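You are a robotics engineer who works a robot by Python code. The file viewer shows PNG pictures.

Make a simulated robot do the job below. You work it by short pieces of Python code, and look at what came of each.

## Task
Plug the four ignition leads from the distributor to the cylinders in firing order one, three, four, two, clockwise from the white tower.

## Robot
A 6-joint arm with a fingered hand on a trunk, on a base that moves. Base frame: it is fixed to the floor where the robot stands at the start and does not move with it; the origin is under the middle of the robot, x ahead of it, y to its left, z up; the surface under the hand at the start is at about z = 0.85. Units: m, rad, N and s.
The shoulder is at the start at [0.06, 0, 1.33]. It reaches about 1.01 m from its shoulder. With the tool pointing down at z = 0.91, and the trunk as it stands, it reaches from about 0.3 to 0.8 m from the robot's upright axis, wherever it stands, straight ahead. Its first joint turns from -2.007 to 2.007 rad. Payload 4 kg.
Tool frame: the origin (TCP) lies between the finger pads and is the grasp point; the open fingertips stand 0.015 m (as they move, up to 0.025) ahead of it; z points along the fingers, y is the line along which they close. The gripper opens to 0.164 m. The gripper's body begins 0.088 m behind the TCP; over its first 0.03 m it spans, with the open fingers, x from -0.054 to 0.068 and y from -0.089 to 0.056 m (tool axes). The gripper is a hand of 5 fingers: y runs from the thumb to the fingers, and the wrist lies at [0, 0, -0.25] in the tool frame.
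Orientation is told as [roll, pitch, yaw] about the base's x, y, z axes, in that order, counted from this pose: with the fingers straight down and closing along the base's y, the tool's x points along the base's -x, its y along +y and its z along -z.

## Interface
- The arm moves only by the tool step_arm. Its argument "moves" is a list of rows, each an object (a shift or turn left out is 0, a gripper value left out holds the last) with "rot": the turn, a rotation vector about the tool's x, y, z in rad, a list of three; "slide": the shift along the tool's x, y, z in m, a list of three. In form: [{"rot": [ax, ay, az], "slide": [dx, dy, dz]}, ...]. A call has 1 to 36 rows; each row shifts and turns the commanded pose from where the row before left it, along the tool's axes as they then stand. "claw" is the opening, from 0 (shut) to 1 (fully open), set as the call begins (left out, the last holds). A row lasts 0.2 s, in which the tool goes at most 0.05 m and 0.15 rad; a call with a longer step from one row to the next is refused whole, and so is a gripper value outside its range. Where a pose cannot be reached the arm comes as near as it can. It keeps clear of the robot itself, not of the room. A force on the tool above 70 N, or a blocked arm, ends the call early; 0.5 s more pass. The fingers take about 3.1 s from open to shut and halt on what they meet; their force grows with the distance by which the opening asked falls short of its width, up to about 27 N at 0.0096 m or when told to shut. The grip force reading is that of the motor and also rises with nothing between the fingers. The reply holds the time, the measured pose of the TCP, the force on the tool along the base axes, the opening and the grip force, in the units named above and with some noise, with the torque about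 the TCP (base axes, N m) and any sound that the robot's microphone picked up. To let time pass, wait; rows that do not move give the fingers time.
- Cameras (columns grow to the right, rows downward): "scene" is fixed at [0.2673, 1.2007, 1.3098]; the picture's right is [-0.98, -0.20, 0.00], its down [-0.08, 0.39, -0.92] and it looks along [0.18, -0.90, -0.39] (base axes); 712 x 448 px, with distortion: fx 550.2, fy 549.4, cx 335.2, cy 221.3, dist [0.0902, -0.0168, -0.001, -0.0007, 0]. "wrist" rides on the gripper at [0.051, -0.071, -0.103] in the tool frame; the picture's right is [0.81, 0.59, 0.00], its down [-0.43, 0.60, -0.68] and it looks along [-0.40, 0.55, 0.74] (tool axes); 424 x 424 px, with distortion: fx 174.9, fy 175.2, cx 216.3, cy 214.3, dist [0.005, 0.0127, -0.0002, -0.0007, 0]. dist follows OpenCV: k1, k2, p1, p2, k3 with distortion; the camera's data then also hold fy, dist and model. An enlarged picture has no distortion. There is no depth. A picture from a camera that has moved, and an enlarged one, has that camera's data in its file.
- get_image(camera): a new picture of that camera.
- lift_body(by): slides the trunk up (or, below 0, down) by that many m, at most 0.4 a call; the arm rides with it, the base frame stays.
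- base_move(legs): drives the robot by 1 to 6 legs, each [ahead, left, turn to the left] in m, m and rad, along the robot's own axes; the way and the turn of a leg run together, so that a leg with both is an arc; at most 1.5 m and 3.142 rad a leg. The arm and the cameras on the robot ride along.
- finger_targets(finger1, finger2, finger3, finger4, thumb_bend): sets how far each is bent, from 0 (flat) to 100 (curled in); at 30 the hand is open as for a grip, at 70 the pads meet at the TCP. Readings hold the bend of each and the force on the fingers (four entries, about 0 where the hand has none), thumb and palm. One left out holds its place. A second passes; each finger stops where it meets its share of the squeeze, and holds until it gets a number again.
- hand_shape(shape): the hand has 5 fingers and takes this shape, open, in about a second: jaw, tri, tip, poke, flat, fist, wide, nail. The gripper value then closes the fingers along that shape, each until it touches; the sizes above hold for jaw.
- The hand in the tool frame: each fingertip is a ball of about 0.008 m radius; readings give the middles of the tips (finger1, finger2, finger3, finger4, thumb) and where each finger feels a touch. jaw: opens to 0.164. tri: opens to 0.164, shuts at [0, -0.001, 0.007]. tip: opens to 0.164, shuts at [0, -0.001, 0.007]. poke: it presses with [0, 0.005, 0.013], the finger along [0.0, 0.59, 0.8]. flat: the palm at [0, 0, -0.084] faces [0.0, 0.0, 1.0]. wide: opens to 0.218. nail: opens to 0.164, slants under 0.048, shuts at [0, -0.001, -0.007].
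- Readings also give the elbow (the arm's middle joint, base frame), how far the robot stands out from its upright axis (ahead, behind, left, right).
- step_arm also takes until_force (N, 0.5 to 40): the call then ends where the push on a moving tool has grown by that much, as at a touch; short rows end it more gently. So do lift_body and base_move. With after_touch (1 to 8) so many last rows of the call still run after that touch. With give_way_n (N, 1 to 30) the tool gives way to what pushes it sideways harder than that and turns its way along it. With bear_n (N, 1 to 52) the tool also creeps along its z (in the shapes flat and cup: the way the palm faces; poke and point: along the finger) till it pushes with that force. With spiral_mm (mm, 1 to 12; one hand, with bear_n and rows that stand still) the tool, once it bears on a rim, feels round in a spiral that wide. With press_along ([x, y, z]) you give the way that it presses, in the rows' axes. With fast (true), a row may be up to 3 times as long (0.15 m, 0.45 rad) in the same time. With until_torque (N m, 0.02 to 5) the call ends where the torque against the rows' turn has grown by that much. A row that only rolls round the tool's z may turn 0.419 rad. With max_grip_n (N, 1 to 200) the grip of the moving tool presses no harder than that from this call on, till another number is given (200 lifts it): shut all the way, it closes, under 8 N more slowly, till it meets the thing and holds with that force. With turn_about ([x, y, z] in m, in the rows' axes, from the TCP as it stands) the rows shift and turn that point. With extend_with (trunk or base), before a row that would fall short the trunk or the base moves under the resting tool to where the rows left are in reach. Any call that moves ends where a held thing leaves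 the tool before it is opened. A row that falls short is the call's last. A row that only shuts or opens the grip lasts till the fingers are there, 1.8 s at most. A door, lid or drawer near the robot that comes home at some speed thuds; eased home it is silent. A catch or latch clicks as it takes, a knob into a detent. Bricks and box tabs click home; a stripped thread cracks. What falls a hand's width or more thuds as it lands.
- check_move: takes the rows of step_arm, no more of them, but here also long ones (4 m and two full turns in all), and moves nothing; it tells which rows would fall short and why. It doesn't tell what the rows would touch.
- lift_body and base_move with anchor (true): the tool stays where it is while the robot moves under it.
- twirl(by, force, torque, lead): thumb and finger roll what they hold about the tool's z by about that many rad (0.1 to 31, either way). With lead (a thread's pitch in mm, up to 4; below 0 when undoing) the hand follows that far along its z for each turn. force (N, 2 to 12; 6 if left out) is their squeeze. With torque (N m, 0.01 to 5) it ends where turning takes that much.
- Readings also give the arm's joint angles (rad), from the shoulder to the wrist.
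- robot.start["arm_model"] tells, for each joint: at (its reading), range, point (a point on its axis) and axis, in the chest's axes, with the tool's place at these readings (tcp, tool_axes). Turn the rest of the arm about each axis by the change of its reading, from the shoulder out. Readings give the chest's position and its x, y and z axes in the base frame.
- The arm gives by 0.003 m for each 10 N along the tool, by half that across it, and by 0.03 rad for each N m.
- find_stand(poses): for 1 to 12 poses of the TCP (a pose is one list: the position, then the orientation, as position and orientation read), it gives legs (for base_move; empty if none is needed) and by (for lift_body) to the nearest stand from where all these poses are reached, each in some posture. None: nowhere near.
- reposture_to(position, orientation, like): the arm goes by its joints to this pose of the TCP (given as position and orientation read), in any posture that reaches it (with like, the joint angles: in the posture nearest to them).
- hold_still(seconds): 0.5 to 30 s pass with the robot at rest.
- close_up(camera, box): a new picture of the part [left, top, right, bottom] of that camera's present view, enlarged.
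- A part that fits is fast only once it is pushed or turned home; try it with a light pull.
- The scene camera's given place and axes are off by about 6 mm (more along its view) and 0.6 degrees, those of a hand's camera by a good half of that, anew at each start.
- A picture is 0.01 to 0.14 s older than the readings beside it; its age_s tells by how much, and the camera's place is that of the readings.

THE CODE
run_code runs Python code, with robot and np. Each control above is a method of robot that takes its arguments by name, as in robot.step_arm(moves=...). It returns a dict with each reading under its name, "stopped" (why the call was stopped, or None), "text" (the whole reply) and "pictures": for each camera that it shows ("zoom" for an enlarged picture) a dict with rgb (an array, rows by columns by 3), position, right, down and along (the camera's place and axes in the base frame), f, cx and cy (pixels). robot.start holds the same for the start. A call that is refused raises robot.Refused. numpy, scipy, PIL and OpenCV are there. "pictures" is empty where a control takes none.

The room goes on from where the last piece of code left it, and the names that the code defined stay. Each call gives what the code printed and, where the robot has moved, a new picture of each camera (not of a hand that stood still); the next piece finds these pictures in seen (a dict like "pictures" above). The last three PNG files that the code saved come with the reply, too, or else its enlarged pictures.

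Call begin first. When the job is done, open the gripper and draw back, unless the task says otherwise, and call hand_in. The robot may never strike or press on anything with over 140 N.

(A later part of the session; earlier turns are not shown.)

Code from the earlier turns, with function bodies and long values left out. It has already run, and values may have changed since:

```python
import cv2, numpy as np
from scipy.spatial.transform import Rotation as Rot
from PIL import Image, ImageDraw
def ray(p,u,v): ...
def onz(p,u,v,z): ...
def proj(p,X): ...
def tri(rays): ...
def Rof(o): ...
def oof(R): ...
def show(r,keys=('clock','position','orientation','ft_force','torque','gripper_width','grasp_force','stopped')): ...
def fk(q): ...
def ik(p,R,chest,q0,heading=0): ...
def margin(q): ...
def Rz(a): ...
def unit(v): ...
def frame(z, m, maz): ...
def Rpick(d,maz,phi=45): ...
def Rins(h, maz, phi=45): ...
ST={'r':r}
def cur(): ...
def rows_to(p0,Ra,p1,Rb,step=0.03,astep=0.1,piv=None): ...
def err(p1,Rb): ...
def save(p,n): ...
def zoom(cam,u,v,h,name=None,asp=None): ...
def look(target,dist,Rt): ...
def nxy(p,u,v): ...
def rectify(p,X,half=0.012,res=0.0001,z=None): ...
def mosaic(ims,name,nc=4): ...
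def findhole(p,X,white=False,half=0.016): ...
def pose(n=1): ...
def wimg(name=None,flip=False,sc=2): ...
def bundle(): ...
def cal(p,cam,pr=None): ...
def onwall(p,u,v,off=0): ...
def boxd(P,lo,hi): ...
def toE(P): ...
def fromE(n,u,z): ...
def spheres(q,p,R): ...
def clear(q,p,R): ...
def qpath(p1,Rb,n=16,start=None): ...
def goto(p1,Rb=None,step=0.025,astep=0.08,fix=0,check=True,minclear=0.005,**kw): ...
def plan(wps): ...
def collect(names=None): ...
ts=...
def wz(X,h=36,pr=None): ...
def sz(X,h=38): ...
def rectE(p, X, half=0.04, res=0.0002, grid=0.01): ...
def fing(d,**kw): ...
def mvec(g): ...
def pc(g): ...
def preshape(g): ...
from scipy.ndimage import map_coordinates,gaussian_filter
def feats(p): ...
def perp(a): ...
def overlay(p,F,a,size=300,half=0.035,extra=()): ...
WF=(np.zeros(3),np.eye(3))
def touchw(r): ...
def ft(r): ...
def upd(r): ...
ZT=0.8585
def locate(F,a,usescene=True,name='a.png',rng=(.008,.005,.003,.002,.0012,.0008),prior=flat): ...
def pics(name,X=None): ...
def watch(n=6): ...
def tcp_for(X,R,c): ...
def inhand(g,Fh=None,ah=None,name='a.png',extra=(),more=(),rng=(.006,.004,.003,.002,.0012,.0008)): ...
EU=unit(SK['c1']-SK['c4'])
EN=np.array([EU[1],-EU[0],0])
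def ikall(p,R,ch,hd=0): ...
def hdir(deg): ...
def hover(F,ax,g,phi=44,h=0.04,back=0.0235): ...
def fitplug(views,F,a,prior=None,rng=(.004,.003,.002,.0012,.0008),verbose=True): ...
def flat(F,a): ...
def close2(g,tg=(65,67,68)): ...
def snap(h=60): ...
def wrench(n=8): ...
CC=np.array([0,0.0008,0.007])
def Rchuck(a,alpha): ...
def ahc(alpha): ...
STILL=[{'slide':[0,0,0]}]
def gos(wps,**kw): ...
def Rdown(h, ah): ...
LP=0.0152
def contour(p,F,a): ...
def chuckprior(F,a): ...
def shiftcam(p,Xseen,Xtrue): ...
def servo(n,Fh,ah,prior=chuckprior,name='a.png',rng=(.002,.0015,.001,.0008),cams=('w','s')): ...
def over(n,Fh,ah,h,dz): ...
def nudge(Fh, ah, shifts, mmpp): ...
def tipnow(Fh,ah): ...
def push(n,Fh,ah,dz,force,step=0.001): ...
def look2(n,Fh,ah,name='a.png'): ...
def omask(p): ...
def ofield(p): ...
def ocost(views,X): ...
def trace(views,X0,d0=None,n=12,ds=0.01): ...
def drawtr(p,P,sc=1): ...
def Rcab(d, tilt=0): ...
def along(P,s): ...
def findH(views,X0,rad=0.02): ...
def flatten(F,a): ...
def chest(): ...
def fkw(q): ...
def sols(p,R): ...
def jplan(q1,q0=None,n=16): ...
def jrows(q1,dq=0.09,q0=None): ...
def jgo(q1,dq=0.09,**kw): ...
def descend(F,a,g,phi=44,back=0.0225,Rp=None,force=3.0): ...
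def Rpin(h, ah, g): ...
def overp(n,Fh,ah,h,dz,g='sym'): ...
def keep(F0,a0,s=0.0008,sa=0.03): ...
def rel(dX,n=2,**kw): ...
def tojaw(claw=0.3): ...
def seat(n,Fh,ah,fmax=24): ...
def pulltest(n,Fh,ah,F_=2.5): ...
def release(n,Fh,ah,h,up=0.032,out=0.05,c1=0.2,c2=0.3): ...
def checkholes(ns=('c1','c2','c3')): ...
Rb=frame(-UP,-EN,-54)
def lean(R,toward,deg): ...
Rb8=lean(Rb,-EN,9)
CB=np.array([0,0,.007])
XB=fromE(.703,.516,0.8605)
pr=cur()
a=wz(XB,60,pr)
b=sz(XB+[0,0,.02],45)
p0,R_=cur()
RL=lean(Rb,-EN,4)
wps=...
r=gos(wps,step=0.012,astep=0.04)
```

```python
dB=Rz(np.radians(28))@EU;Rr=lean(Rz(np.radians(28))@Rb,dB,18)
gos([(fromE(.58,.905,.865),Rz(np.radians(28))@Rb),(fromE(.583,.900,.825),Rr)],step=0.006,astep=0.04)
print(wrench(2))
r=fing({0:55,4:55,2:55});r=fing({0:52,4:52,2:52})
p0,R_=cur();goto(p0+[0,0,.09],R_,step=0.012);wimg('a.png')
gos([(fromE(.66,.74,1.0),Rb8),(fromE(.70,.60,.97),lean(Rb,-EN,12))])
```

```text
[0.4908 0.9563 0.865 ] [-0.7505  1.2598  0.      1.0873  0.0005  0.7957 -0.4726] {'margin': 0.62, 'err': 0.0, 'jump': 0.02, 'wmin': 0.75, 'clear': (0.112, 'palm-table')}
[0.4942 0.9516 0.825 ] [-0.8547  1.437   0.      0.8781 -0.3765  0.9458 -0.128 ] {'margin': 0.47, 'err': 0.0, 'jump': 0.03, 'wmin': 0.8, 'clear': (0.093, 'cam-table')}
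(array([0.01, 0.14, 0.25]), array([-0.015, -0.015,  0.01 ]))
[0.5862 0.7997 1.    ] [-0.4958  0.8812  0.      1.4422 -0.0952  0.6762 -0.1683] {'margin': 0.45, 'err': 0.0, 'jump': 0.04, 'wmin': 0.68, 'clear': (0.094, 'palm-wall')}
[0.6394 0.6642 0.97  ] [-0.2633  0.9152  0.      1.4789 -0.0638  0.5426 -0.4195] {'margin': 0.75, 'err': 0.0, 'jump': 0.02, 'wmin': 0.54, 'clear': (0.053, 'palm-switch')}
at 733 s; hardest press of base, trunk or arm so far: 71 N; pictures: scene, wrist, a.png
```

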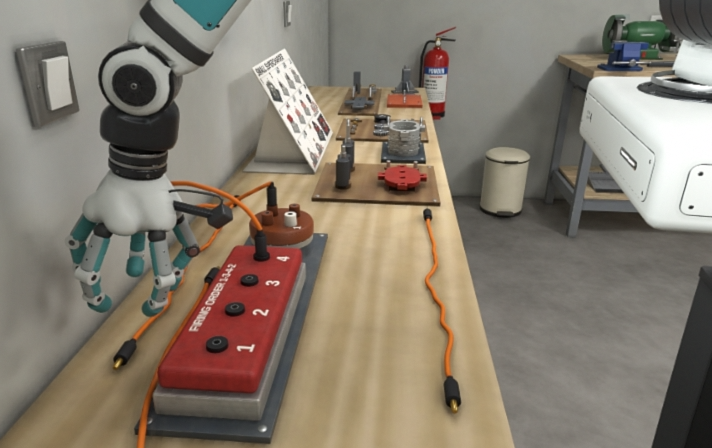

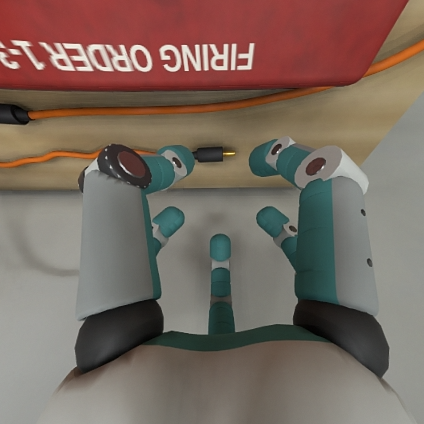

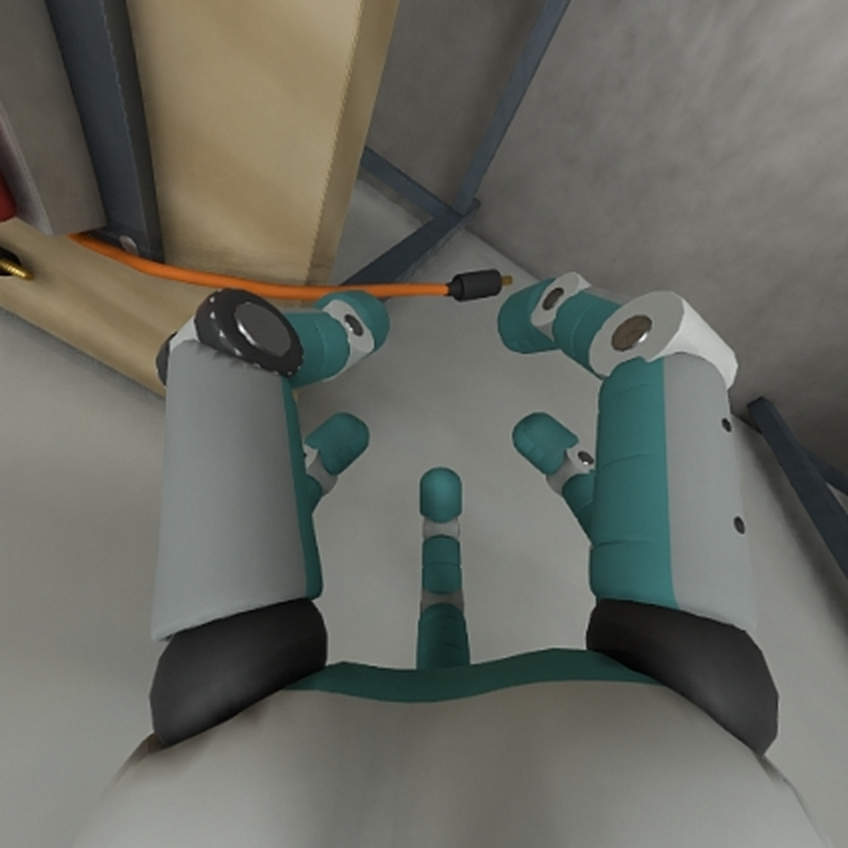

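```python
pr=pose(3);W=cal(wimg(),'wrist',pr);print('wall',toE(onz(W,220,188.5,.85)),toE(onz(W,20,188,.85)))
def feats(p):
    if 'fe' not in p:
        I=gaussian_filter(p['rgb'].astype(float),(0.8,0.8,0));mx=I.max(2)
        dark=np.clip((110-mx)/50,0,1)*np.clip((0.33-(mx-I.min(2))/(mx+8))/0.16,0,1)
        gold=np.clip(((np.minimum(I[...,0],I[...,1]*1.15)-I[...,2])/(mx+15)-0.42)/0.18,0,1)*np.clip((I[...,1]/(I[...,0]+1)-0.58)/0.08,0,1)
        p['fe']=(dark,gold)
    return p['fe']
FA,aA=locate(fromE(.7351,.6009,ZT),EU,rng=(.004,.003,.002,.001))
for k in range(2): r=fing({0:62,4:62,2:50,1:0,3:0})
ft(r)
```

```text
wall [[0.7987 0.6025 0.85  ]] [[0.794  0.2838 0.85  ]]
fit [(44, 9), (28, 12)] med 0.442 mm
plug [0.6672 0.6719 0.8574] [[0.7284 0.605  0.8574]] [-0.1113  0.993  -0.0387]
fingers F 0.0 bend [62.0, 0.0, 50.0, 0.0, 62.0] ff [0.0, 0.0, 0.0, 0.1, 0.0, 0.1] tips [[23.4, -6.4, 6.5], [68.3, 94.8, -10.4], [-29.2, 39.2, 7.1], [-112.3, -35.8, -9.7], [0.0, -25.0, 7.7]]
at 739 s; hardest press of base, trunk or arm so far: 71 N; pictures: scene, wrist, a.png
```

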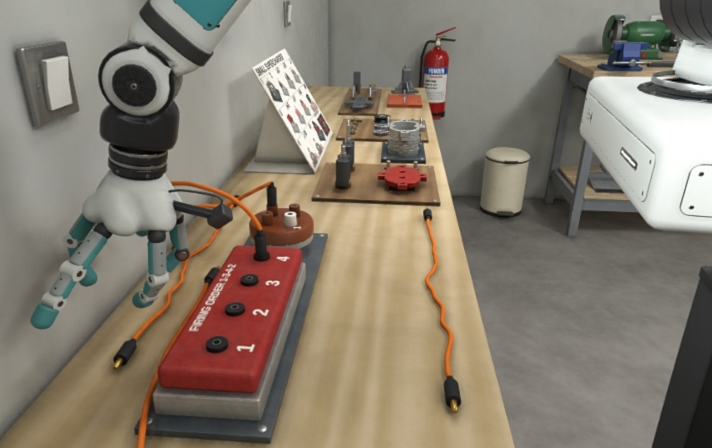

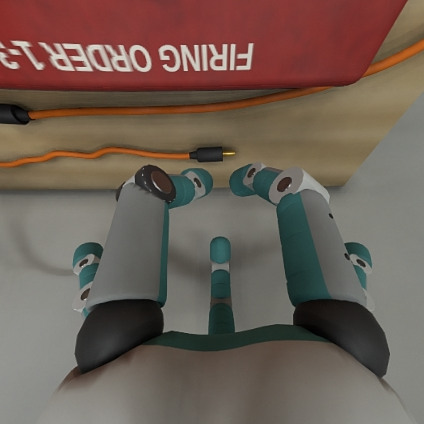

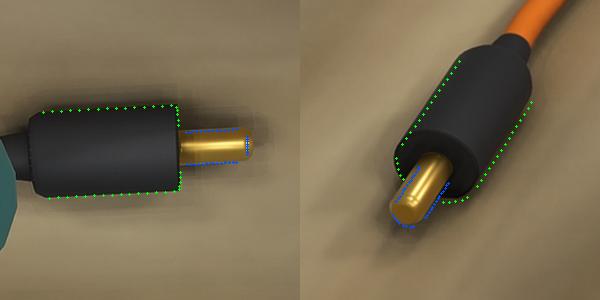

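```python
r=fing({2:56,0:63,4:63})
XA=fromE(.716,toE(FA)[0,1]-0.0165,0.8605);RL=lean(Rb,-EN,3)
gos([(XA+[0,0,.05]-lean(Rb,-EN,7)@CB,lean(Rb,-EN,7))],step=0.012);goto(XA+[0,0,.025]-RL@CB,RL,step=0.005,astep=0.02,fix=1,minclear=-0.002)
r=goto(XA+[0,0,-.0005]-RL@CB,RL,step=0.002,until_force=3.5,check=False);r=upd(robot.hold_still(seconds=0.5));print(err(XA-RL@CB,RL),r['mean force'],r['finger forces'],r.get('touch'))
pr=cur();a=wz(XA,60,pr);b=sz(XA+[0,0,.02],45);Image.fromarray(np.hstack([a['rgb'],b['rgb'][:424,100:-100]])).save('a.png')
```

```text
[0.6556 0.6542 0.9174] [-0.2382  1.0913  0.      1.2748 -0.0269  0.6557 -0.4755] {'margin': 0.76, 'err': 0.0, 'jump': 0.02, 'wmin': 0.56, 'clear': (0.015, 'arm-switch')}
Traceback (most recent call last):
  File "code89", line 4, in <module>
    gos([(XA+[0,0,.05]-lean(Rb,-EN,7)@CB,lean(Rb,-EN,7))],step=0.012);goto(XA+[0,0,.025]-RL@CB,RL,step=0.005,astep=0.02,fix=1,minclear=-0.002)
                                                                      ~~~~^^^^^^^^^^^^^^^^^^^^^^^^^^^^^^^^^^^^^^^^^^^^^^^^^^^^^^^^^^^^^^^^^^^^
  File "code17", line 39, in goto
    if inf['margin']<0.01 or inf['err']>0.003 or inf['clear'][0]<minclear or inf['jump']>0.8: raise RuntimeError(('path bad',q,inf))
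                                                                                              ^^^^^^^^^^^^^^^^^^^^^^^^^^^^^^^^^^^^^^
RuntimeError: ('path bad', array([-0.2348,  1.1861,  0.    ,  1.1533, -0.0104,  0.7515, -0.4919]), {'margin': 0.66, 'err': 0.0, 'jump': 0.02, 'wmin': 0.65, 'clear': (-0.003, 'arm-switch')})
at 741 s; hardest press of base, trunk or arm so far: 71 N; pictures: scene, wrist
```

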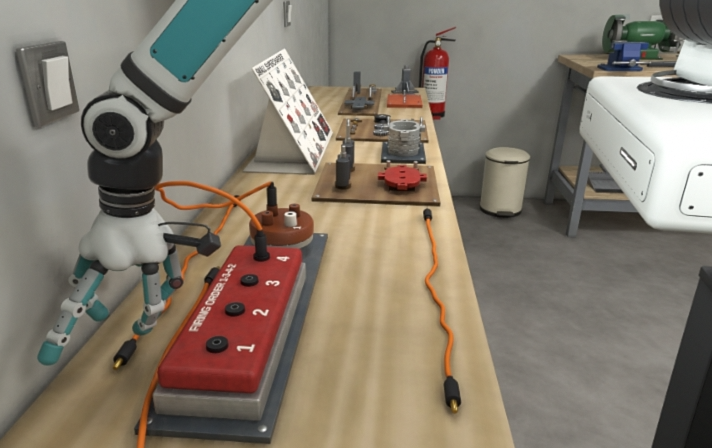

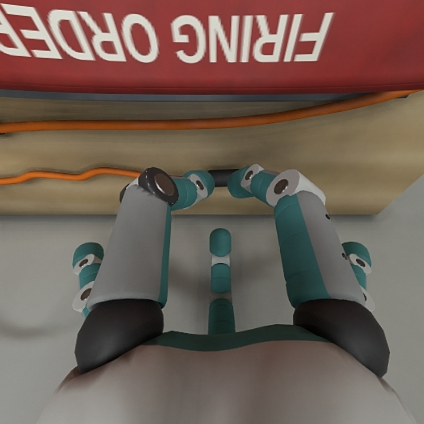

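```python
RL=lean(Rb,-EN,5);XA=fromE(.715,toE(FA)[0,1]-0.0165,0.8605)
goto(XA+[0,0,.022]-RL@CB,RL,step=0.005,astep=0.02,fix=1,minclear=0.0)
r=goto(XA+[0,0,-.0005]-RL@CB,RL,step=0.002,until_force=3.5,check=False);r=upd(robot.hold_still(seconds=0.5));print(err(XA-RL@CB,RL),r['mean force'],r['finger forces'],r.get('touch'))
pr=cur();a=wz(XA,60,pr);b=sz(XA+[0,0,.02],45);Image.fromarray(np.hstack([a['rgb'],b['rgb'][:424,100:-100]])).save('a.png')
```

```text
(array([ 0.0011, -0.0002, -0.0006]), array([-0.0015,  0.0036, -0.0037])) [0.09, -0.21, -0.08] [0.1, 0.0, 0.0, 0.0, 0.0, 0.0] None
at 747 s; hardest press of base, trunk or arm so far: 71 N; pictures: scene, wrist, a.png
```

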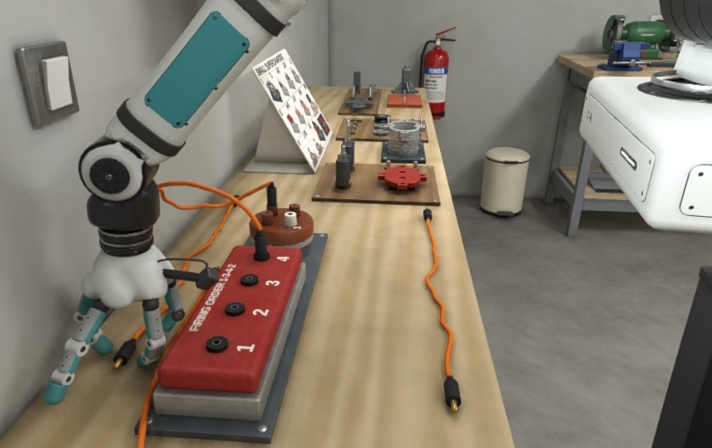

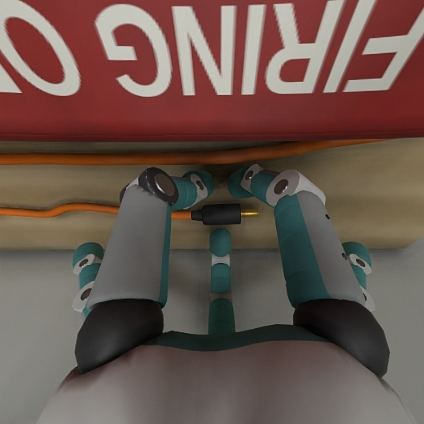

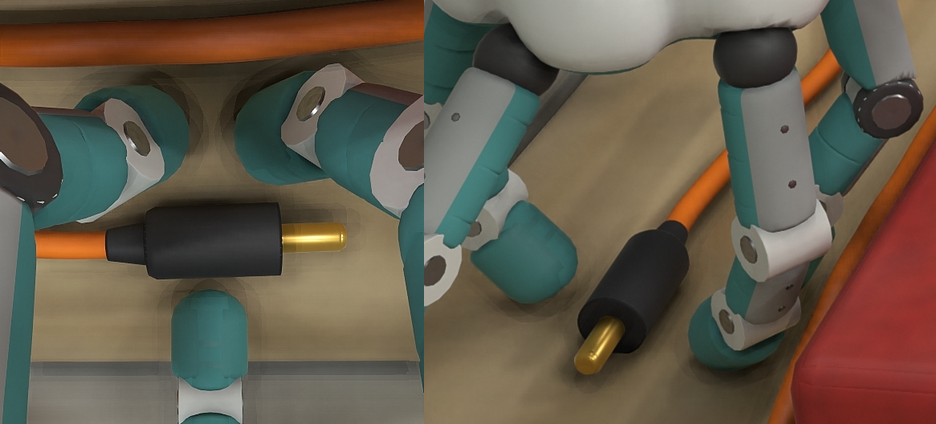

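```python
for d_ in({2:61},{2:64.5,0:64.5,4:64.5},{0:66.5,4:66.5,2:67.5},{0:67,4:67,2:68.5}):
    r=fing(d_);print(r['bend'],r['finger forces'])
r=upd(robot.hold_still(seconds=2));ft(r);print(r.get('touch'),r['mean force'])
p0,R_=cur();r=goto(p0+[0,0,.015]-EN*0.004,R_,step=0.004,check=False);r=upd(robot.hold_still(seconds=1));ft(r)
assert r['finger forces'][2]>3
RL2=lean(Rz(np.radians(8))@Rb,-EN-0.6*EU,14)
wps=[(fromE(.708,.72,.886),RL),(fromE(.70,.82,.888),lean(Rb,-EN,9)),(fromE(.685,.91,.875),RL2),(fromE(.685,.903,.83),RL2)]
r=gos(wps,step=0.012,astep=0.04);ft(r)
```

```text
[63.0, 1.0, 60.0, 0.0, 63.0] [0.0, 0.0, 0.2, 0.0, 0.1, 0.0]
[64.0, 1.0, 65.0, 0.0, 64.0] [0.0, 0.0, 0.0, 0.1, 0.0, 0.2]
[66.0, 1.0, 65.0, 0.0, 66.0] [3.6, 0.0, 4.6, 0.1, 0.8, 0.1]
[66.0, 1.0, 65.0, 0.0, 67.0] [2.2, 0.0, 4.8, 0.1, 2.0, 0.0]
fingers F 9.1 bend [67.0, 1.0, 65.0, 0.0, 66.0] ff [5.0, 0.0, 9.2, 0.0, 3.6, 0.0] tips [[14.3, -5.1, 5.8], [69.4, 94.9, -10.4], [-9.2, 12.4, 9.2], [-112.3, -35.8, -9.7], [0.1, -14.4, 4.8]]
[[0.0098, -0.0001, 0.0074], None, [-0.0059, 0.0088, 0.0082], None, [-0.003, -0.009, 0.0054]] [0.47, 0.01, 0.95]
fingers F 8.7 bend [67.0, 1.0, 65.0, 0.0, 66.0] ff [5.0, 0.0, 8.7, 0.0, 3.9, 0.0] tips [[14.3, -5.1, 5.8], [69.4, 94.9, -10.4], [-9.2, 12.4, 9.2], [-112.3, -35.8, -9.7], [0.1, -14.4, 4.8]]
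[0.6359 0.7844 0.886 ] [-0.4329  1.2409  0.      1.062  -0.0409  0.7576 -0.2727] {'margin': 0.66, 'err': 0.0, 'jump': 0.02, 'wmin': 0.68, 'clear': (0.011, 'arm-switch')}
[0.6184 0.8832 0.888 ] [-0.5827  1.2922  0.      0.9575 -0.1047  0.756  -0.0801] {'margin': 0.66, 'err': 0.0, 'jump': 0.01, 'wmin': 0.75, 'clear': (0.039, 'palm-wall')}
[0.5948 0.9713 0.875 ] [-0.6765  1.3523  0.      0.8864 -0.0116  0.6599 -0.1888] {'margin': 0.66, 'err': 0.0, 'jump': 0.01, 'wmin': 0.66, 'clear': (0.055, 'palm-wall')}
[0.5955 0.9644 0.83  ] [-0.668   1.4542  0.      0.8108 -0.0086  0.6335 -0.1994] {'margin': 0.76, 'err': 0.0, 'jump': 0.01, 'wmin': 0.63, 'clear': (0.072, 'palm-table')}
fingers F 12.1 bend [66.0, 1.0, 66.0, 0.0, 70.0] ff [1.0, 0.0, 4.1, 15.7, 2.9, 0.0] tips [[13.5, -4.2, 7.2], [69.4, 94.9, -10.4], [-8.8, 12.3, 7.9], [-114.7, -36.4, -12.9], [-0.6, -15.9, 9.6]]
at 765 s; hardest press of base, trunk or arm so far: 71 N; pictures: scene, wrist
```

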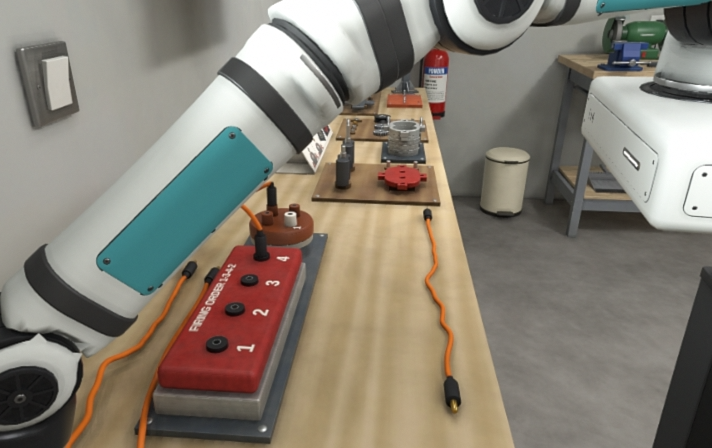

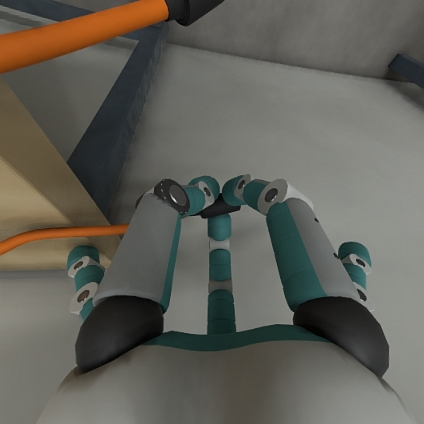

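```python
p0,R_=cur();r=goto(p0+[0,0,.02],R_,step=0.005,check=False);r=upd(robot.hold_still(seconds=0.5));print(r['finger forces'],r['mean force'])
r=fing({0:56,4:56,2:56});r=fing({0:52,4:52,2:52})
p0,R_=cur();goto(p0+[0,0,.08]-EN*0.01,R_,step=0.012)
r=upd(robot.hand_shape(shape='jaw'));r=upd(robot.step_arm(moves=STILL*8,claw=0.7));ft(r)
R1=lean(Rz(np.radians(20))@Rb,-EN-EU*0.5,8);gos([(fromE(.59,.89,.925),R1)])
pr=pose(3);Va=cal(wimg('a.png'),'wrist',pr);PRa=pr
```

```text
[1.1, 0.2, 3.5, 0.6, 2.9, 0.0] [-0.15, -0.04, 0.1]
jaw F 0.2 bend [42.0, 42.0, 42.0, 42.0, 42.0] ff [0.0, 0.1, 0.0, 0.1, 0.0, 0.1] tips [[62.2, -19.6, 5.6], [39.0, 52.7, 6.8], [-37.4, 52.9, 7.5], [-62.2, -20.3, 7.2], [-0.1, -65.3, 6.7]]
[0.5022 0.9424 0.925 ] [-0.7337  1.0486  0.      1.3442 -0.039   0.6125 -0.319 ] {'margin': 0.77, 'err': 0.0, 'jump': 0.02, 'wmin': 0.61, 'clear': (0.089, 'palm-wall')}
at 779 s; hardest press of base, trunk or arm so far: 71 N; pictures: scene, wrist, a.png
```

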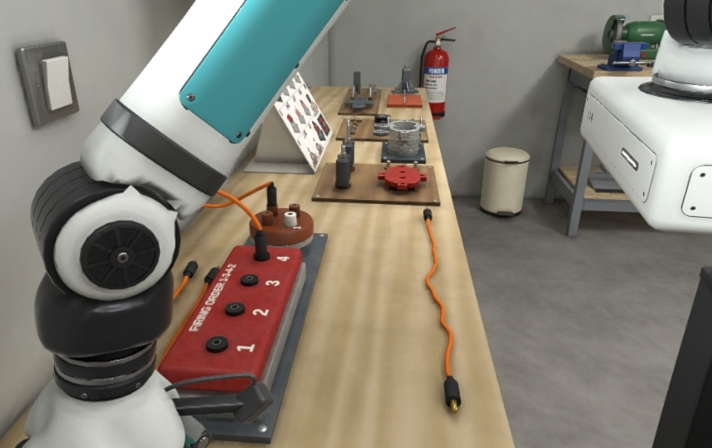

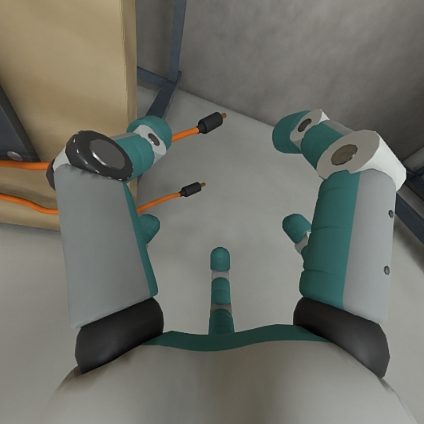

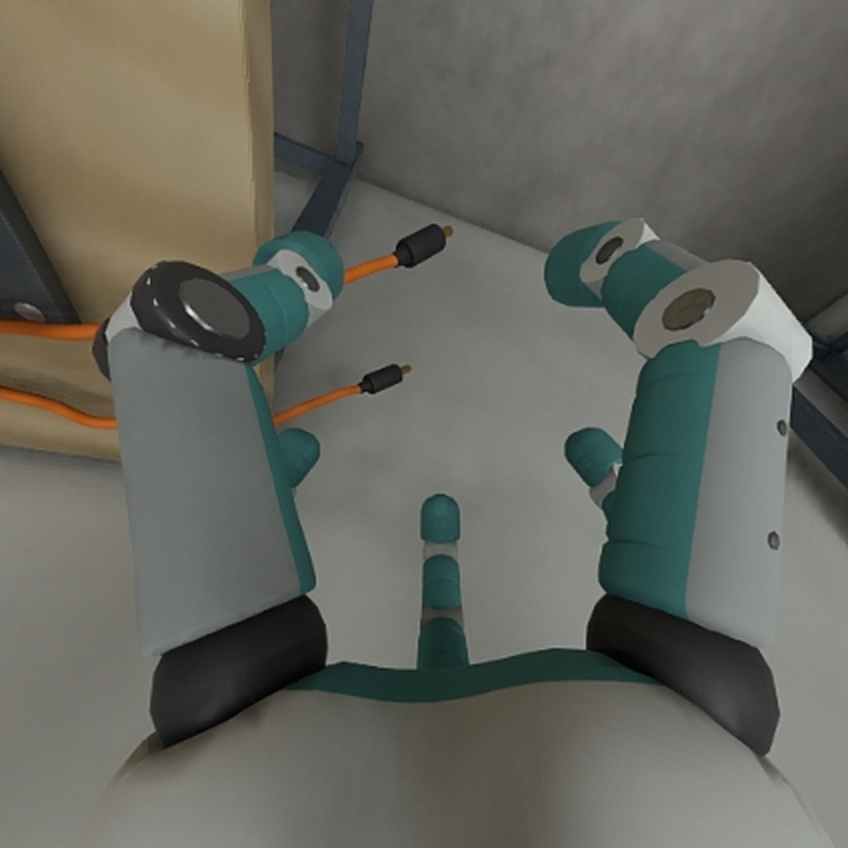

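```python
zBa=cal(zoom('wrist',212,122,36),'wrist',PRa);zAa=cal(zoom('wrist',192,189,36),'wrist',PRa)
R1=lean(Rdown(Rz(np.radians(25))@EU,ahc(0)),-EN-EU,10);gos([(fromE(.60,.87,.90),R1)])
pr=pose(3);Vb=cal(wimg('a.png'),'wrist',pr);PRb=pr
```

```text
[0.514  0.9234 0.9   ] [-0.6765  1.0758  0.      1.3728  0.0744  0.5248  1.6441] {'margin': 0.8, 'err': 0.0, 'jump': 0.13, 'wmin': 0.52, 'clear': (0.11, 'palm-engine')}
at 786 s; hardest press of base, trunk or arm so far: 71 N; pictures: scene, wrist, a.png
```

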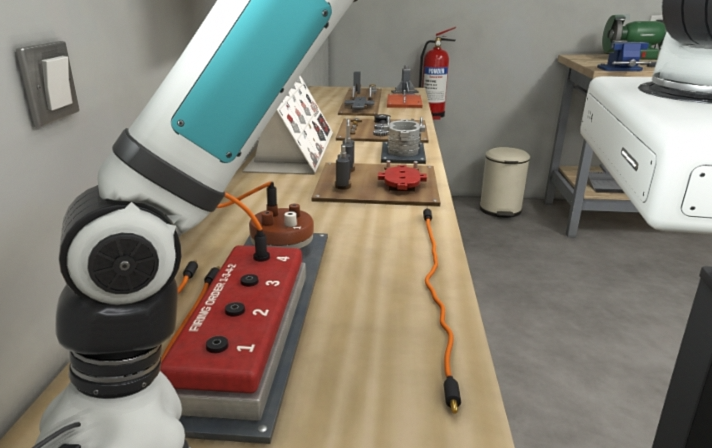

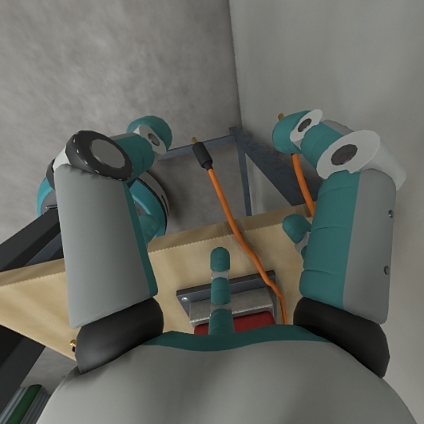

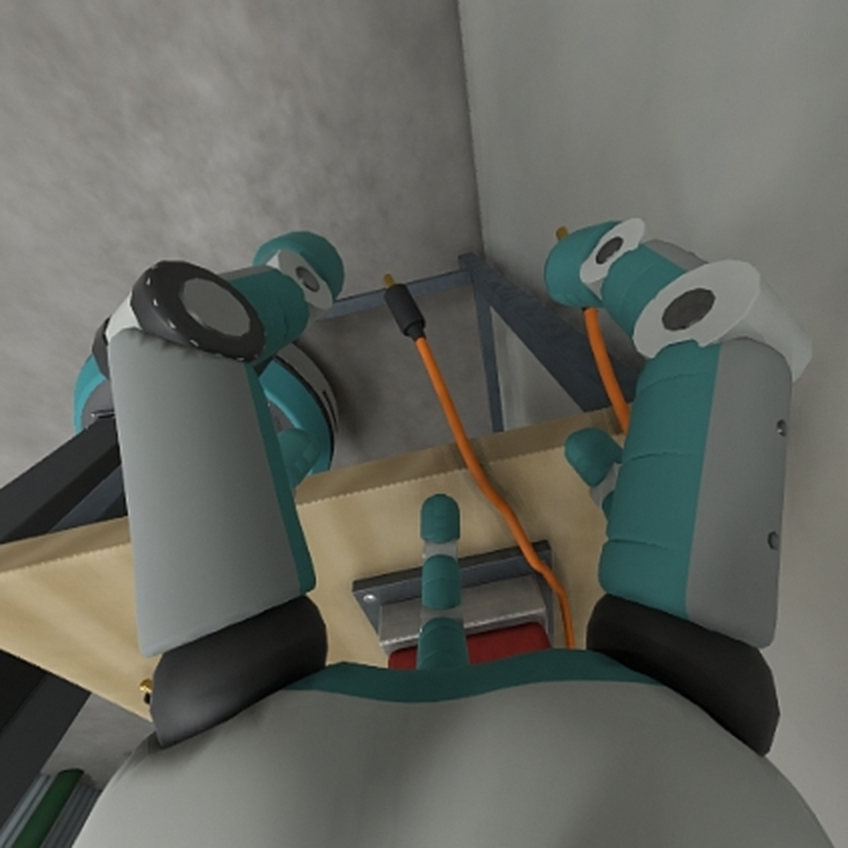

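```python
tip,e1=tri([ray(Va,452/2,230/2),ray(Vb,387/2,276/2)]);bo,e2=tri([ray(Va,396/2,260/2),ray(Vb,419/2,339/2)])
print(toE(tip),e1,toE(bo),e2,np.linalg.norm(tip-bo))
ax=unit(tip-bo);F=0.5*(tip-LP*ax+bo+0.0425*ax)
zBb=wz(F,36,PRb);F,ax=fitplug([(zBa,WF),(zBb,WF)],F,ax,rng=(.003,.002,.001));print(toE(F),toE(ax))
mosaic([overlay(zBa,F,ax,400),overlay(zBb,F,ax,400)],'a.png',2)
Rg=Rchuck(ax,35);pg=F-0.0195*ax-Rg@CC
plan([(pg-Rg[:,2]*0.10,Rg),(pg-Rg[:,2]*0.04,Rg),(pg,Rg)])
```

```text
[[0.5847 0.9002 0.742 ]] [0.0006497476856950144, 0.000649747685695062] [[0.5979 0.865  0.7863]] [0.00018882774611057943, 0.00018882774611070151] 0.058101625884977415
fit [(30, 10), (20, 7)] med 0.049 mm
[[0.5887 0.8895 0.7536]] [[-0.2336  0.6042 -0.7618]]
[0.5107 0.9222 0.8751] [-0.6575  1.2062  0.      1.1699  0.1353  0.7542  1.6556] {'margin': 0.66, 'err': 0.0, 'jump': 0.02, 'wmin': 0.54, 'clear': (0.097, 'palm-table')}
[0.5082 0.9273 0.8153] [-0.666   1.3505  0.      1.0564  0.1398  0.7227  1.6578] {'margin': 0.66, 'err': 0.0, 'jump': 0.01, 'wmin': 0.72, 'clear': (0.047, 'palm-table')}
[0.5065 0.9306 0.7755] [-0.6716  1.4584  0.      0.9539  0.1406  0.7169  1.6623] {'margin': 0.69, 'err': 0.0, 'jump': 0.01, 'wmin': 0.72, 'clear': (0.023, 'palm-table')}
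at 786 s; hardest press of base, trunk or arm so far: 71 N; pictures: a.png
```

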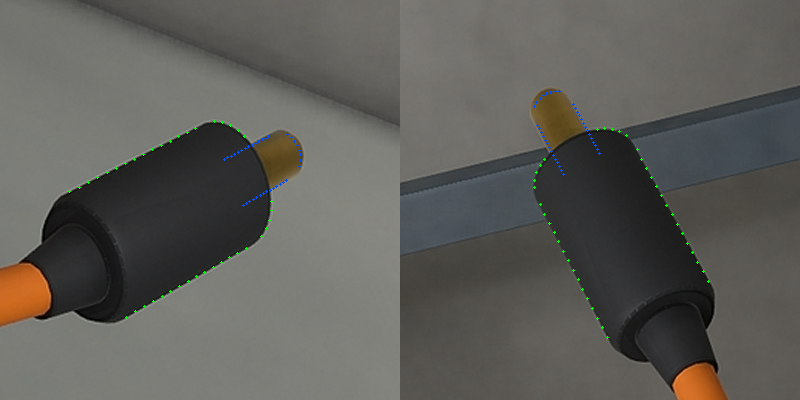

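```python
def chuck(F,ax,al=38,roll=0,claw=0.3):
    Rg=Rot.from_rotvec(ax*np.radians(roll)).as_matrix()@Rchuck(ax,al);pg=F-0.0195*ax-Rg@CC
    r=upd(robot.step_arm(moves=STILL*8,claw=claw,max_grip_n=200))
    gos([(pg-Rg[:,2]*0.10,Rg),(pg-Rg[:,2]*0.035,Rg)],step=0.015);goto(pg-Rg[:,2]*0.03,Rg,fix=1)
    r=goto(pg,Rg,step=0.005,until_force=5);pr=pose(2);print(err(pg,Rg),ST['r']['finger forces'])
    ims=[overlay(wz(F,40,pr),F,ax,400)]
    if np.linalg.norm(err(pg,Rg)[0])<0.004:
        r=upd(robot.step_arm(moves=STILL*6,claw=0.17))
        r=upd(robot.step_arm(moves=STILL*10,claw=0.0));r=upd(robot.hold_still(seconds=2));ft(r)
        pr=pose(2);ims+=[overlay(wz(F,40,pr),F,ax,400)]
    mosaic(ims,'a.png',len(ims))
chuck(F,ax)
```

```text
[0.5082 0.9272 0.8754] [-0.6855  1.2131  0.      1.1514  0.0586  0.7705  1.7398] {'margin': 0.64, 'err': 0.0, 'jump': 0.02, 'wmin': 0.54, 'clear': (0.102, 'palm-table')}
[0.507  0.9297 0.8105] [-0.6895  1.3696  0.      1.0282  0.0607  0.737   1.7409] {'margin': 0.65, 'err': 0.0, 'jump': 0.01, 'wmin': 0.74, 'clear': (0.049, 'palm-table')}
(array([-0.0002, -0.0011,  0.0029]), array([-0.0053,  0.0007,  0.0079])) [0.0, 0.0, 0.0, 0.0, 0.0, 0.0]
jaw F 26.8 bend [68.0, 67.0, 68.0, 68.0, 66.0] ff [23.4, 24.3, 25.3, 24.0, 22.8, 0.0] tips [[13.0, -4.6, 6.2], [8.7, 12.4, 6.1], [-9.5, 10.5, 4.8], [-12.0, -4.1, 6.0], [-0.4, -13.1, 4.5]]
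at 805 s; hardest press of base, trunk or arm so far: 71 N; pictures: scene, wrist, a.png
```

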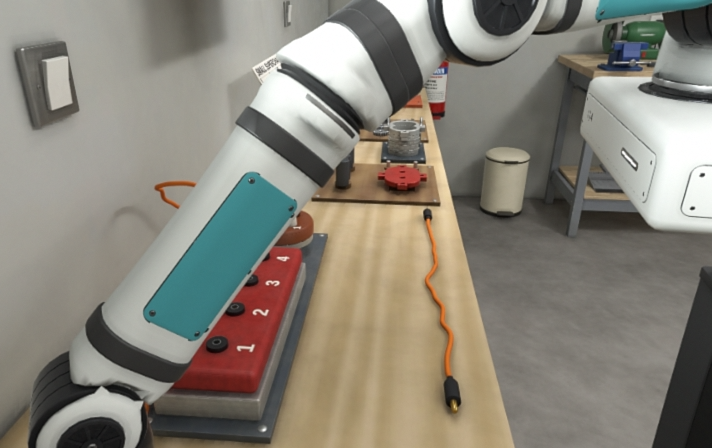

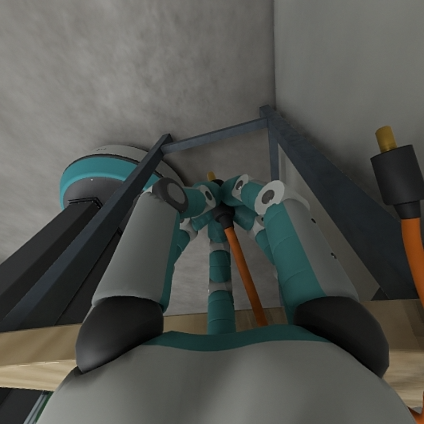

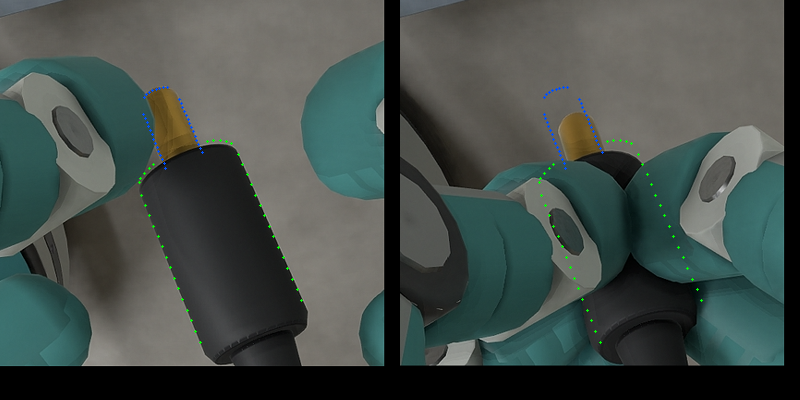

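```python
p0,R_=cur();Ru=lean(R_,-EN-EU,10)
gos([(p0+[0,0,.13],R_),(fromE(.56,.90,1.02),Ru)],step=0.015,astep=0.05)
r=upd(robot.lift_body(by=0.14));print(r['chest position'],r['position'])
gos([(fromE(.50,.90,1.26),Ru)],step=0.012);r=upd(robot.hold_still(seconds=2));ft(r);print(r['mean force'])
```

```text
[0.5062 0.9298 0.9082] [-0.6897  1.1483  0.      1.1865  0.0515  0.8039  1.7423] {'margin': 0.61, 'err': 0.0, 'jump': 0.02, 'wmin': 0.74, 'clear': (0.034, 'palm-table')}
[0.4713 0.9494 1.02  ] [-0.7372  0.8046  0.      1.5298  0.1076  0.6321  1.7412] {'margin': 0.62, 'err': 0.0, 'jump': 0.03, 'wmin': 0.63, 'clear': (0.132, 'arm-wall')}
[-0.0571, 0.509, 1.4386] [0.4725, 0.9482, 1.1594]
[0.4116 0.9437 1.26  ] [-0.8043  0.528   0.      1.709   0.0778  0.7245  1.836 ] {'margin': 0.69, 'err': 0.0, 'jump': 0.02, 'wmin': 0.63, 'clear': (0.191, 'palm-wall')}
jaw F 26.8 bend [69.0, 67.0, 68.0, 68.0, 66.0] ff [23.9, 25.1, 25.0, 25.7, 23.5, 0.0] tips [[11.4, -4.7, 4.8], [8.7, 12.4, 6.1], [-10.2, 10.3, 5.0], [-12.1, -2.8, 6.3], [0.0, -11.6, 3.9]]
[-0.06, 0.13, -0.6]
at 817 s; hardest press of base, trunk or arm so far: 71 N; pictures: scene, wrist
```

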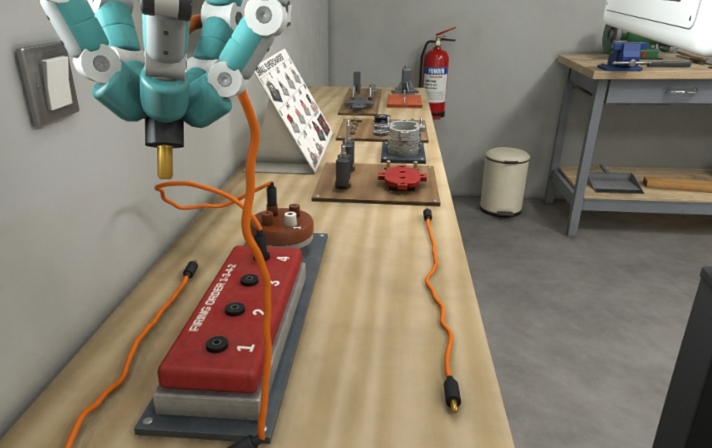

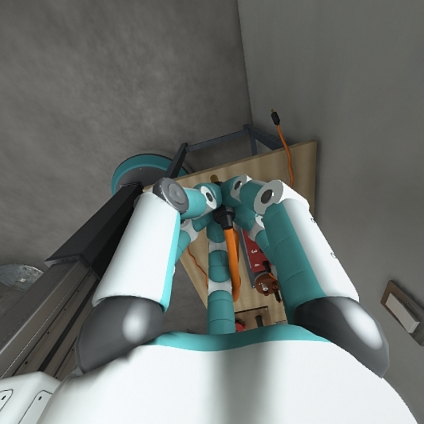

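```python
def inchuck(Fh,ah,name='a.png',more=(),hs=None,rng=(.003,.002,.0015,.001)):
    pr=pose(3);X=pr[0]+pr[1]@Fh;hs=hs or max(38,0.045*550/np.linalg.norm(X-ts))
    V=[(wz(X,45,pr),pr),(sz(X,hs),pr)]+list(more)
    Fh,ah=fitplug(V,Fh,ah,prior=chuckprior,rng=rng);print('Fh',Fh,'ah',ah,'alpha',np.degrees(np.arccos(ah[2])).round(1),'grip from face',((Fh[2]-0.0065)/ah[2]).round(4))
    mosaic([overlay(v[0],v[1][0]+v[1][1]@Fh,v[1][1]@ah,400) for v in V],name,len(V));return Fh,ah
ah=ahc(26);Fh=CC+0.022*ah
Fh,ah=inchuck(Fh,ah)
p0,R_=cur();gos([(fromE(.42,.72,1.26),R_)],step=0.01);r=upd(robot.hold_still(seconds=3))
```

```text
fit [(3, 1), (42, 1)] med 0.195 mm
Fh [ 0.0006 -0.0017  0.028 ] ah [-0.0278 -0.1055  0.994 ] alpha 6.3 grip from face 0.0216
[0.3492 0.7569 1.26  ] [-0.5734  0.149   0.      2.2685  0.1779  0.5724  1.5181] {'margin': 0.3, 'err': 0.0, 'jump': 0.04, 'wmin': 0.57, 'clear': (0.252, 'palm-wall')}
at 835 s; hardest press of base, trunk or arm so far: 71 N; pictures: scene, wrist, a.png
```

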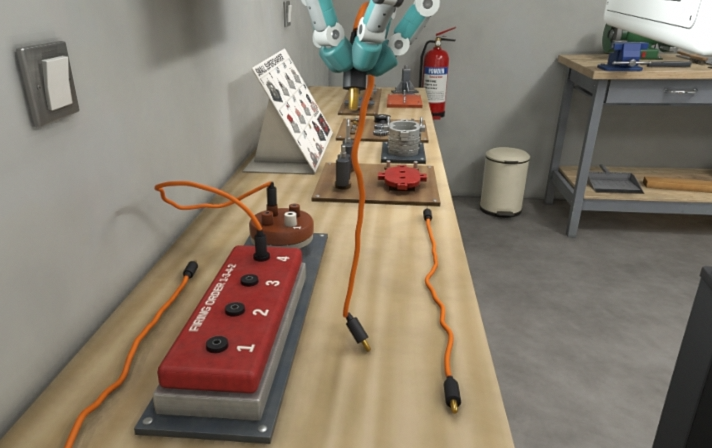

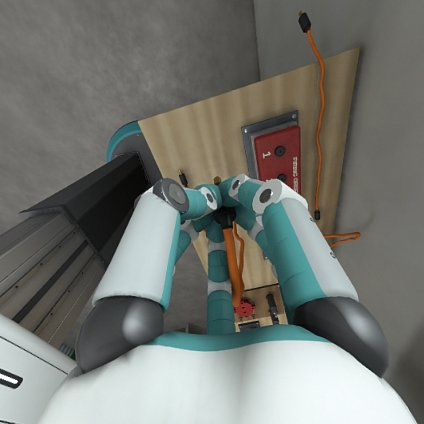

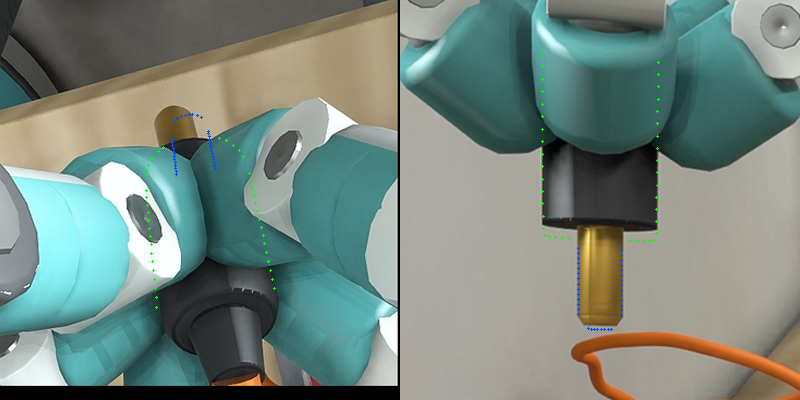

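```python
ims=[]
for i in range(3):
    r=upd(robot.hold_still(seconds=0.7));zp=cal(zoom('scene',355,335,45),'scene');ims.append(zp['rgb'][:,156:556])
mosaic(ims,'a.png',3)
pr=pose(3);X=pr[0]+pr[1]@Fh;a=wz(X,40,pr);b=sz(X,50);Image.fromarray(np.hstack([a['rgb'],b['rgb'][:424]])).save('b.png')
```

```text
at 848 s; hardest press of base, trunk or arm so far: 71 N; pictures: scene, wrist, a.png, b.png
```

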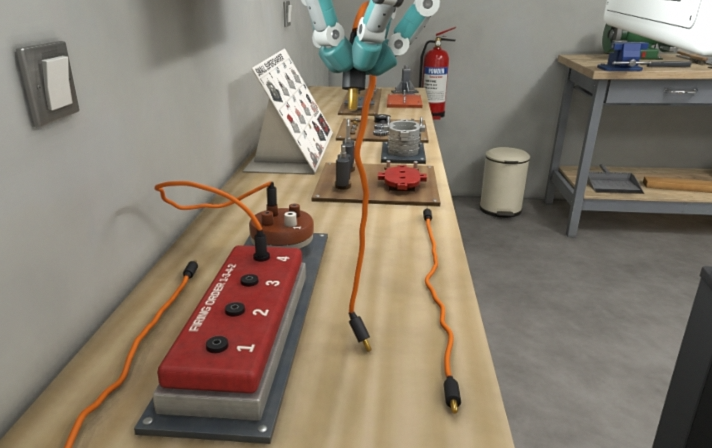

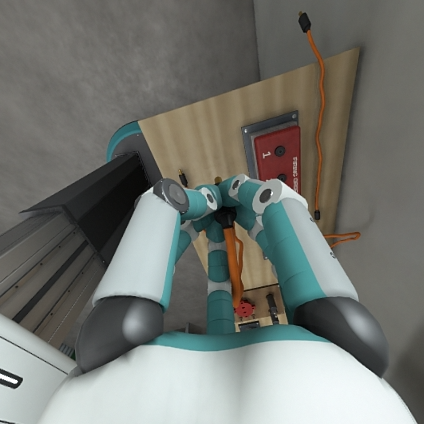

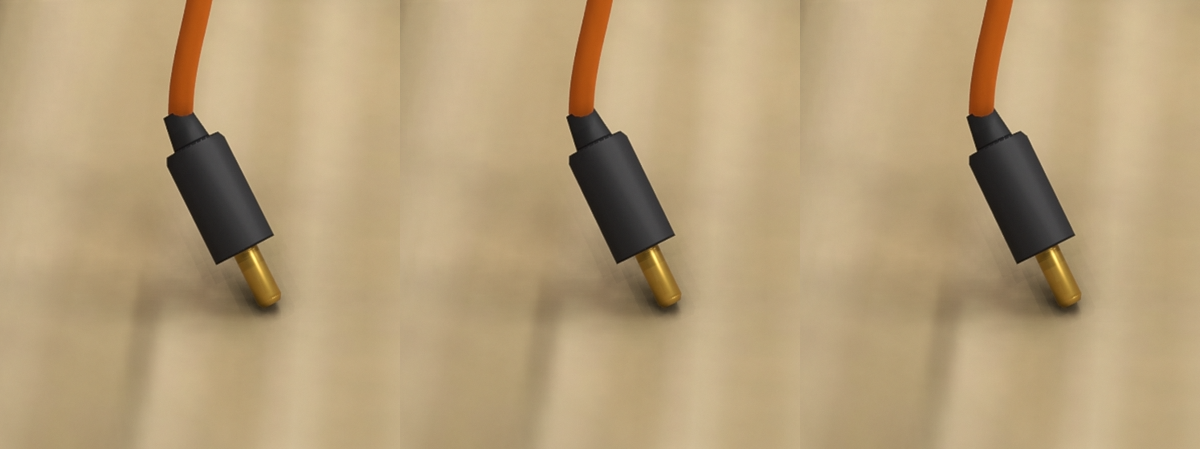

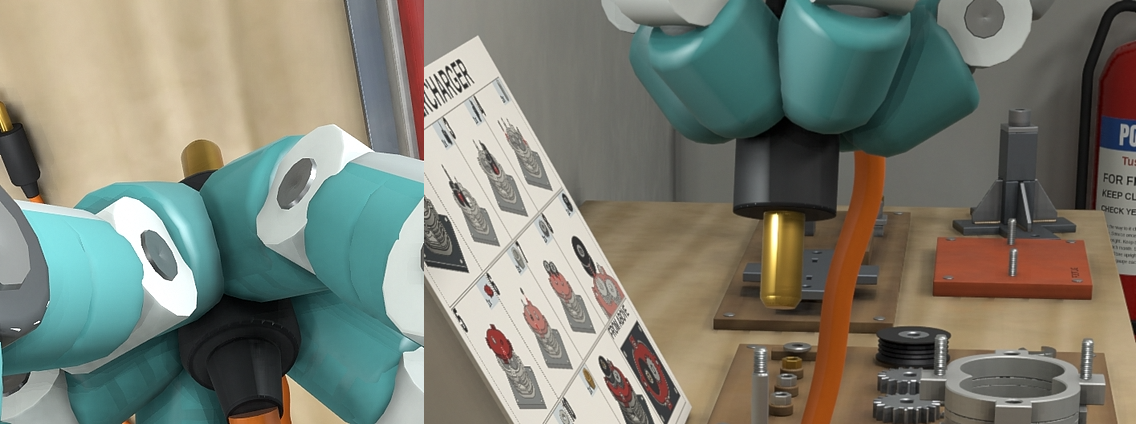

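```python
r=upd(robot.step_arm(moves=STILL*3,claw=0.0,max_grip_n=17));ft(r)
p0,R_=cur()
gos([(fromE(.43,.71,1.285),R_),(fromE(.46,.60,1.285),R_)],step=0.01);r=upd(robot.hold_still(seconds=1.5));ft(r)
save(cal(robot.get_image(camera='scene')['pictures']['scene'],'scene'),'a.png')
gos([(fromE(.46,.60,1.258),R_),(fromE(.39,.59,1.22),R_),(fromE(.40,.59,1.17),R_)],step=0.008);ft(ST['r'])
```

```text
jaw F 17.3 bend [69.0, 66.0, 68.0, 69.0, 66.0] ff [20.5, 18.2, 17.5, 17.8, 16.2, 0.1] tips [[10.8, -7.1, 4.9], [9.7, 12.6, 6.7], [-10.1, 10.7, 5.1], [-10.9, -3.6, 5.4], [-0.4, -11.0, 4.2]]
[0.3601 0.7479 1.285 ] [-0.5418  0.1153  0.      2.2279  0.1672  0.6513  1.5032] {'margin': 0.31, 'err': 0.0, 'jump': 0.01, 'wmin': 0.58, 'clear': (0.317, 'palm-wall')}
[0.4005 0.6412 1.285 ] [-0.2519  0.1082  0.      2.2367  0.2221  0.6902  1.175 ] {'margin': 0.32, 'err': 0.0, 'jump': 0.02, 'wmin': 0.65, 'clear': (0.286, 'arm-panel')}
jaw F 17.1 bend [69.0, 66.0, 68.0, 69.0, 66.0] ff [20.0, 17.9, 14.4, 14.0, 14.5, 0.0] tips [[10.8, -7.1, 4.9], [11.3, 13.0, 6.3], [-10.1, 10.7, 5.1], [-10.9, -3.6, 5.4], [0.4, -11.7, 3.2]]
[0.4005 0.6412 1.258 ] [-0.2514  0.1644  0.      2.255   0.2446  0.6178  1.1461] {'margin': 0.31, 'err': 0.0, 'jump': 0.01, 'wmin': 0.62, 'clear': (0.284, 'palm-switch')}
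[0.3318 0.6246 1.22  ] [-0.2522  0.0979  0.      2.481   0.3184  0.4643  1.0611] {'margin': 0.08, 'err': 0.0, 'jump': 0.01, 'wmin': 0.46, 'clear': (0.288, 'palm-switch')}
[0.3417 0.6256 1.17  ] [-0.2478  0.2702  0.      2.4526  0.4473  0.3313  0.9174] {'margin': 0.09, 'err': 0.0, 'jump': 0.01, 'wmin': 0.33, 'clear': (0.308, 'arm-panel')}
jaw F 17.2 bend [69.0, 66.0, 68.0, 70.0, 66.0] ff [19.4, 18.3, 14.3, 13.5, 14.0, 0.0] tips [[10.8, -7.1, 4.9], [11.3, 13.0, 6.3], [-10.1, 10.7, 5.1], [-10.6, -3.6, 5.0], [-0.9, -10.3, 3.4]]
at 870 s; hardest press of base, trunk or arm so far: 71 N; pictures: scene, wrist, a.png
```

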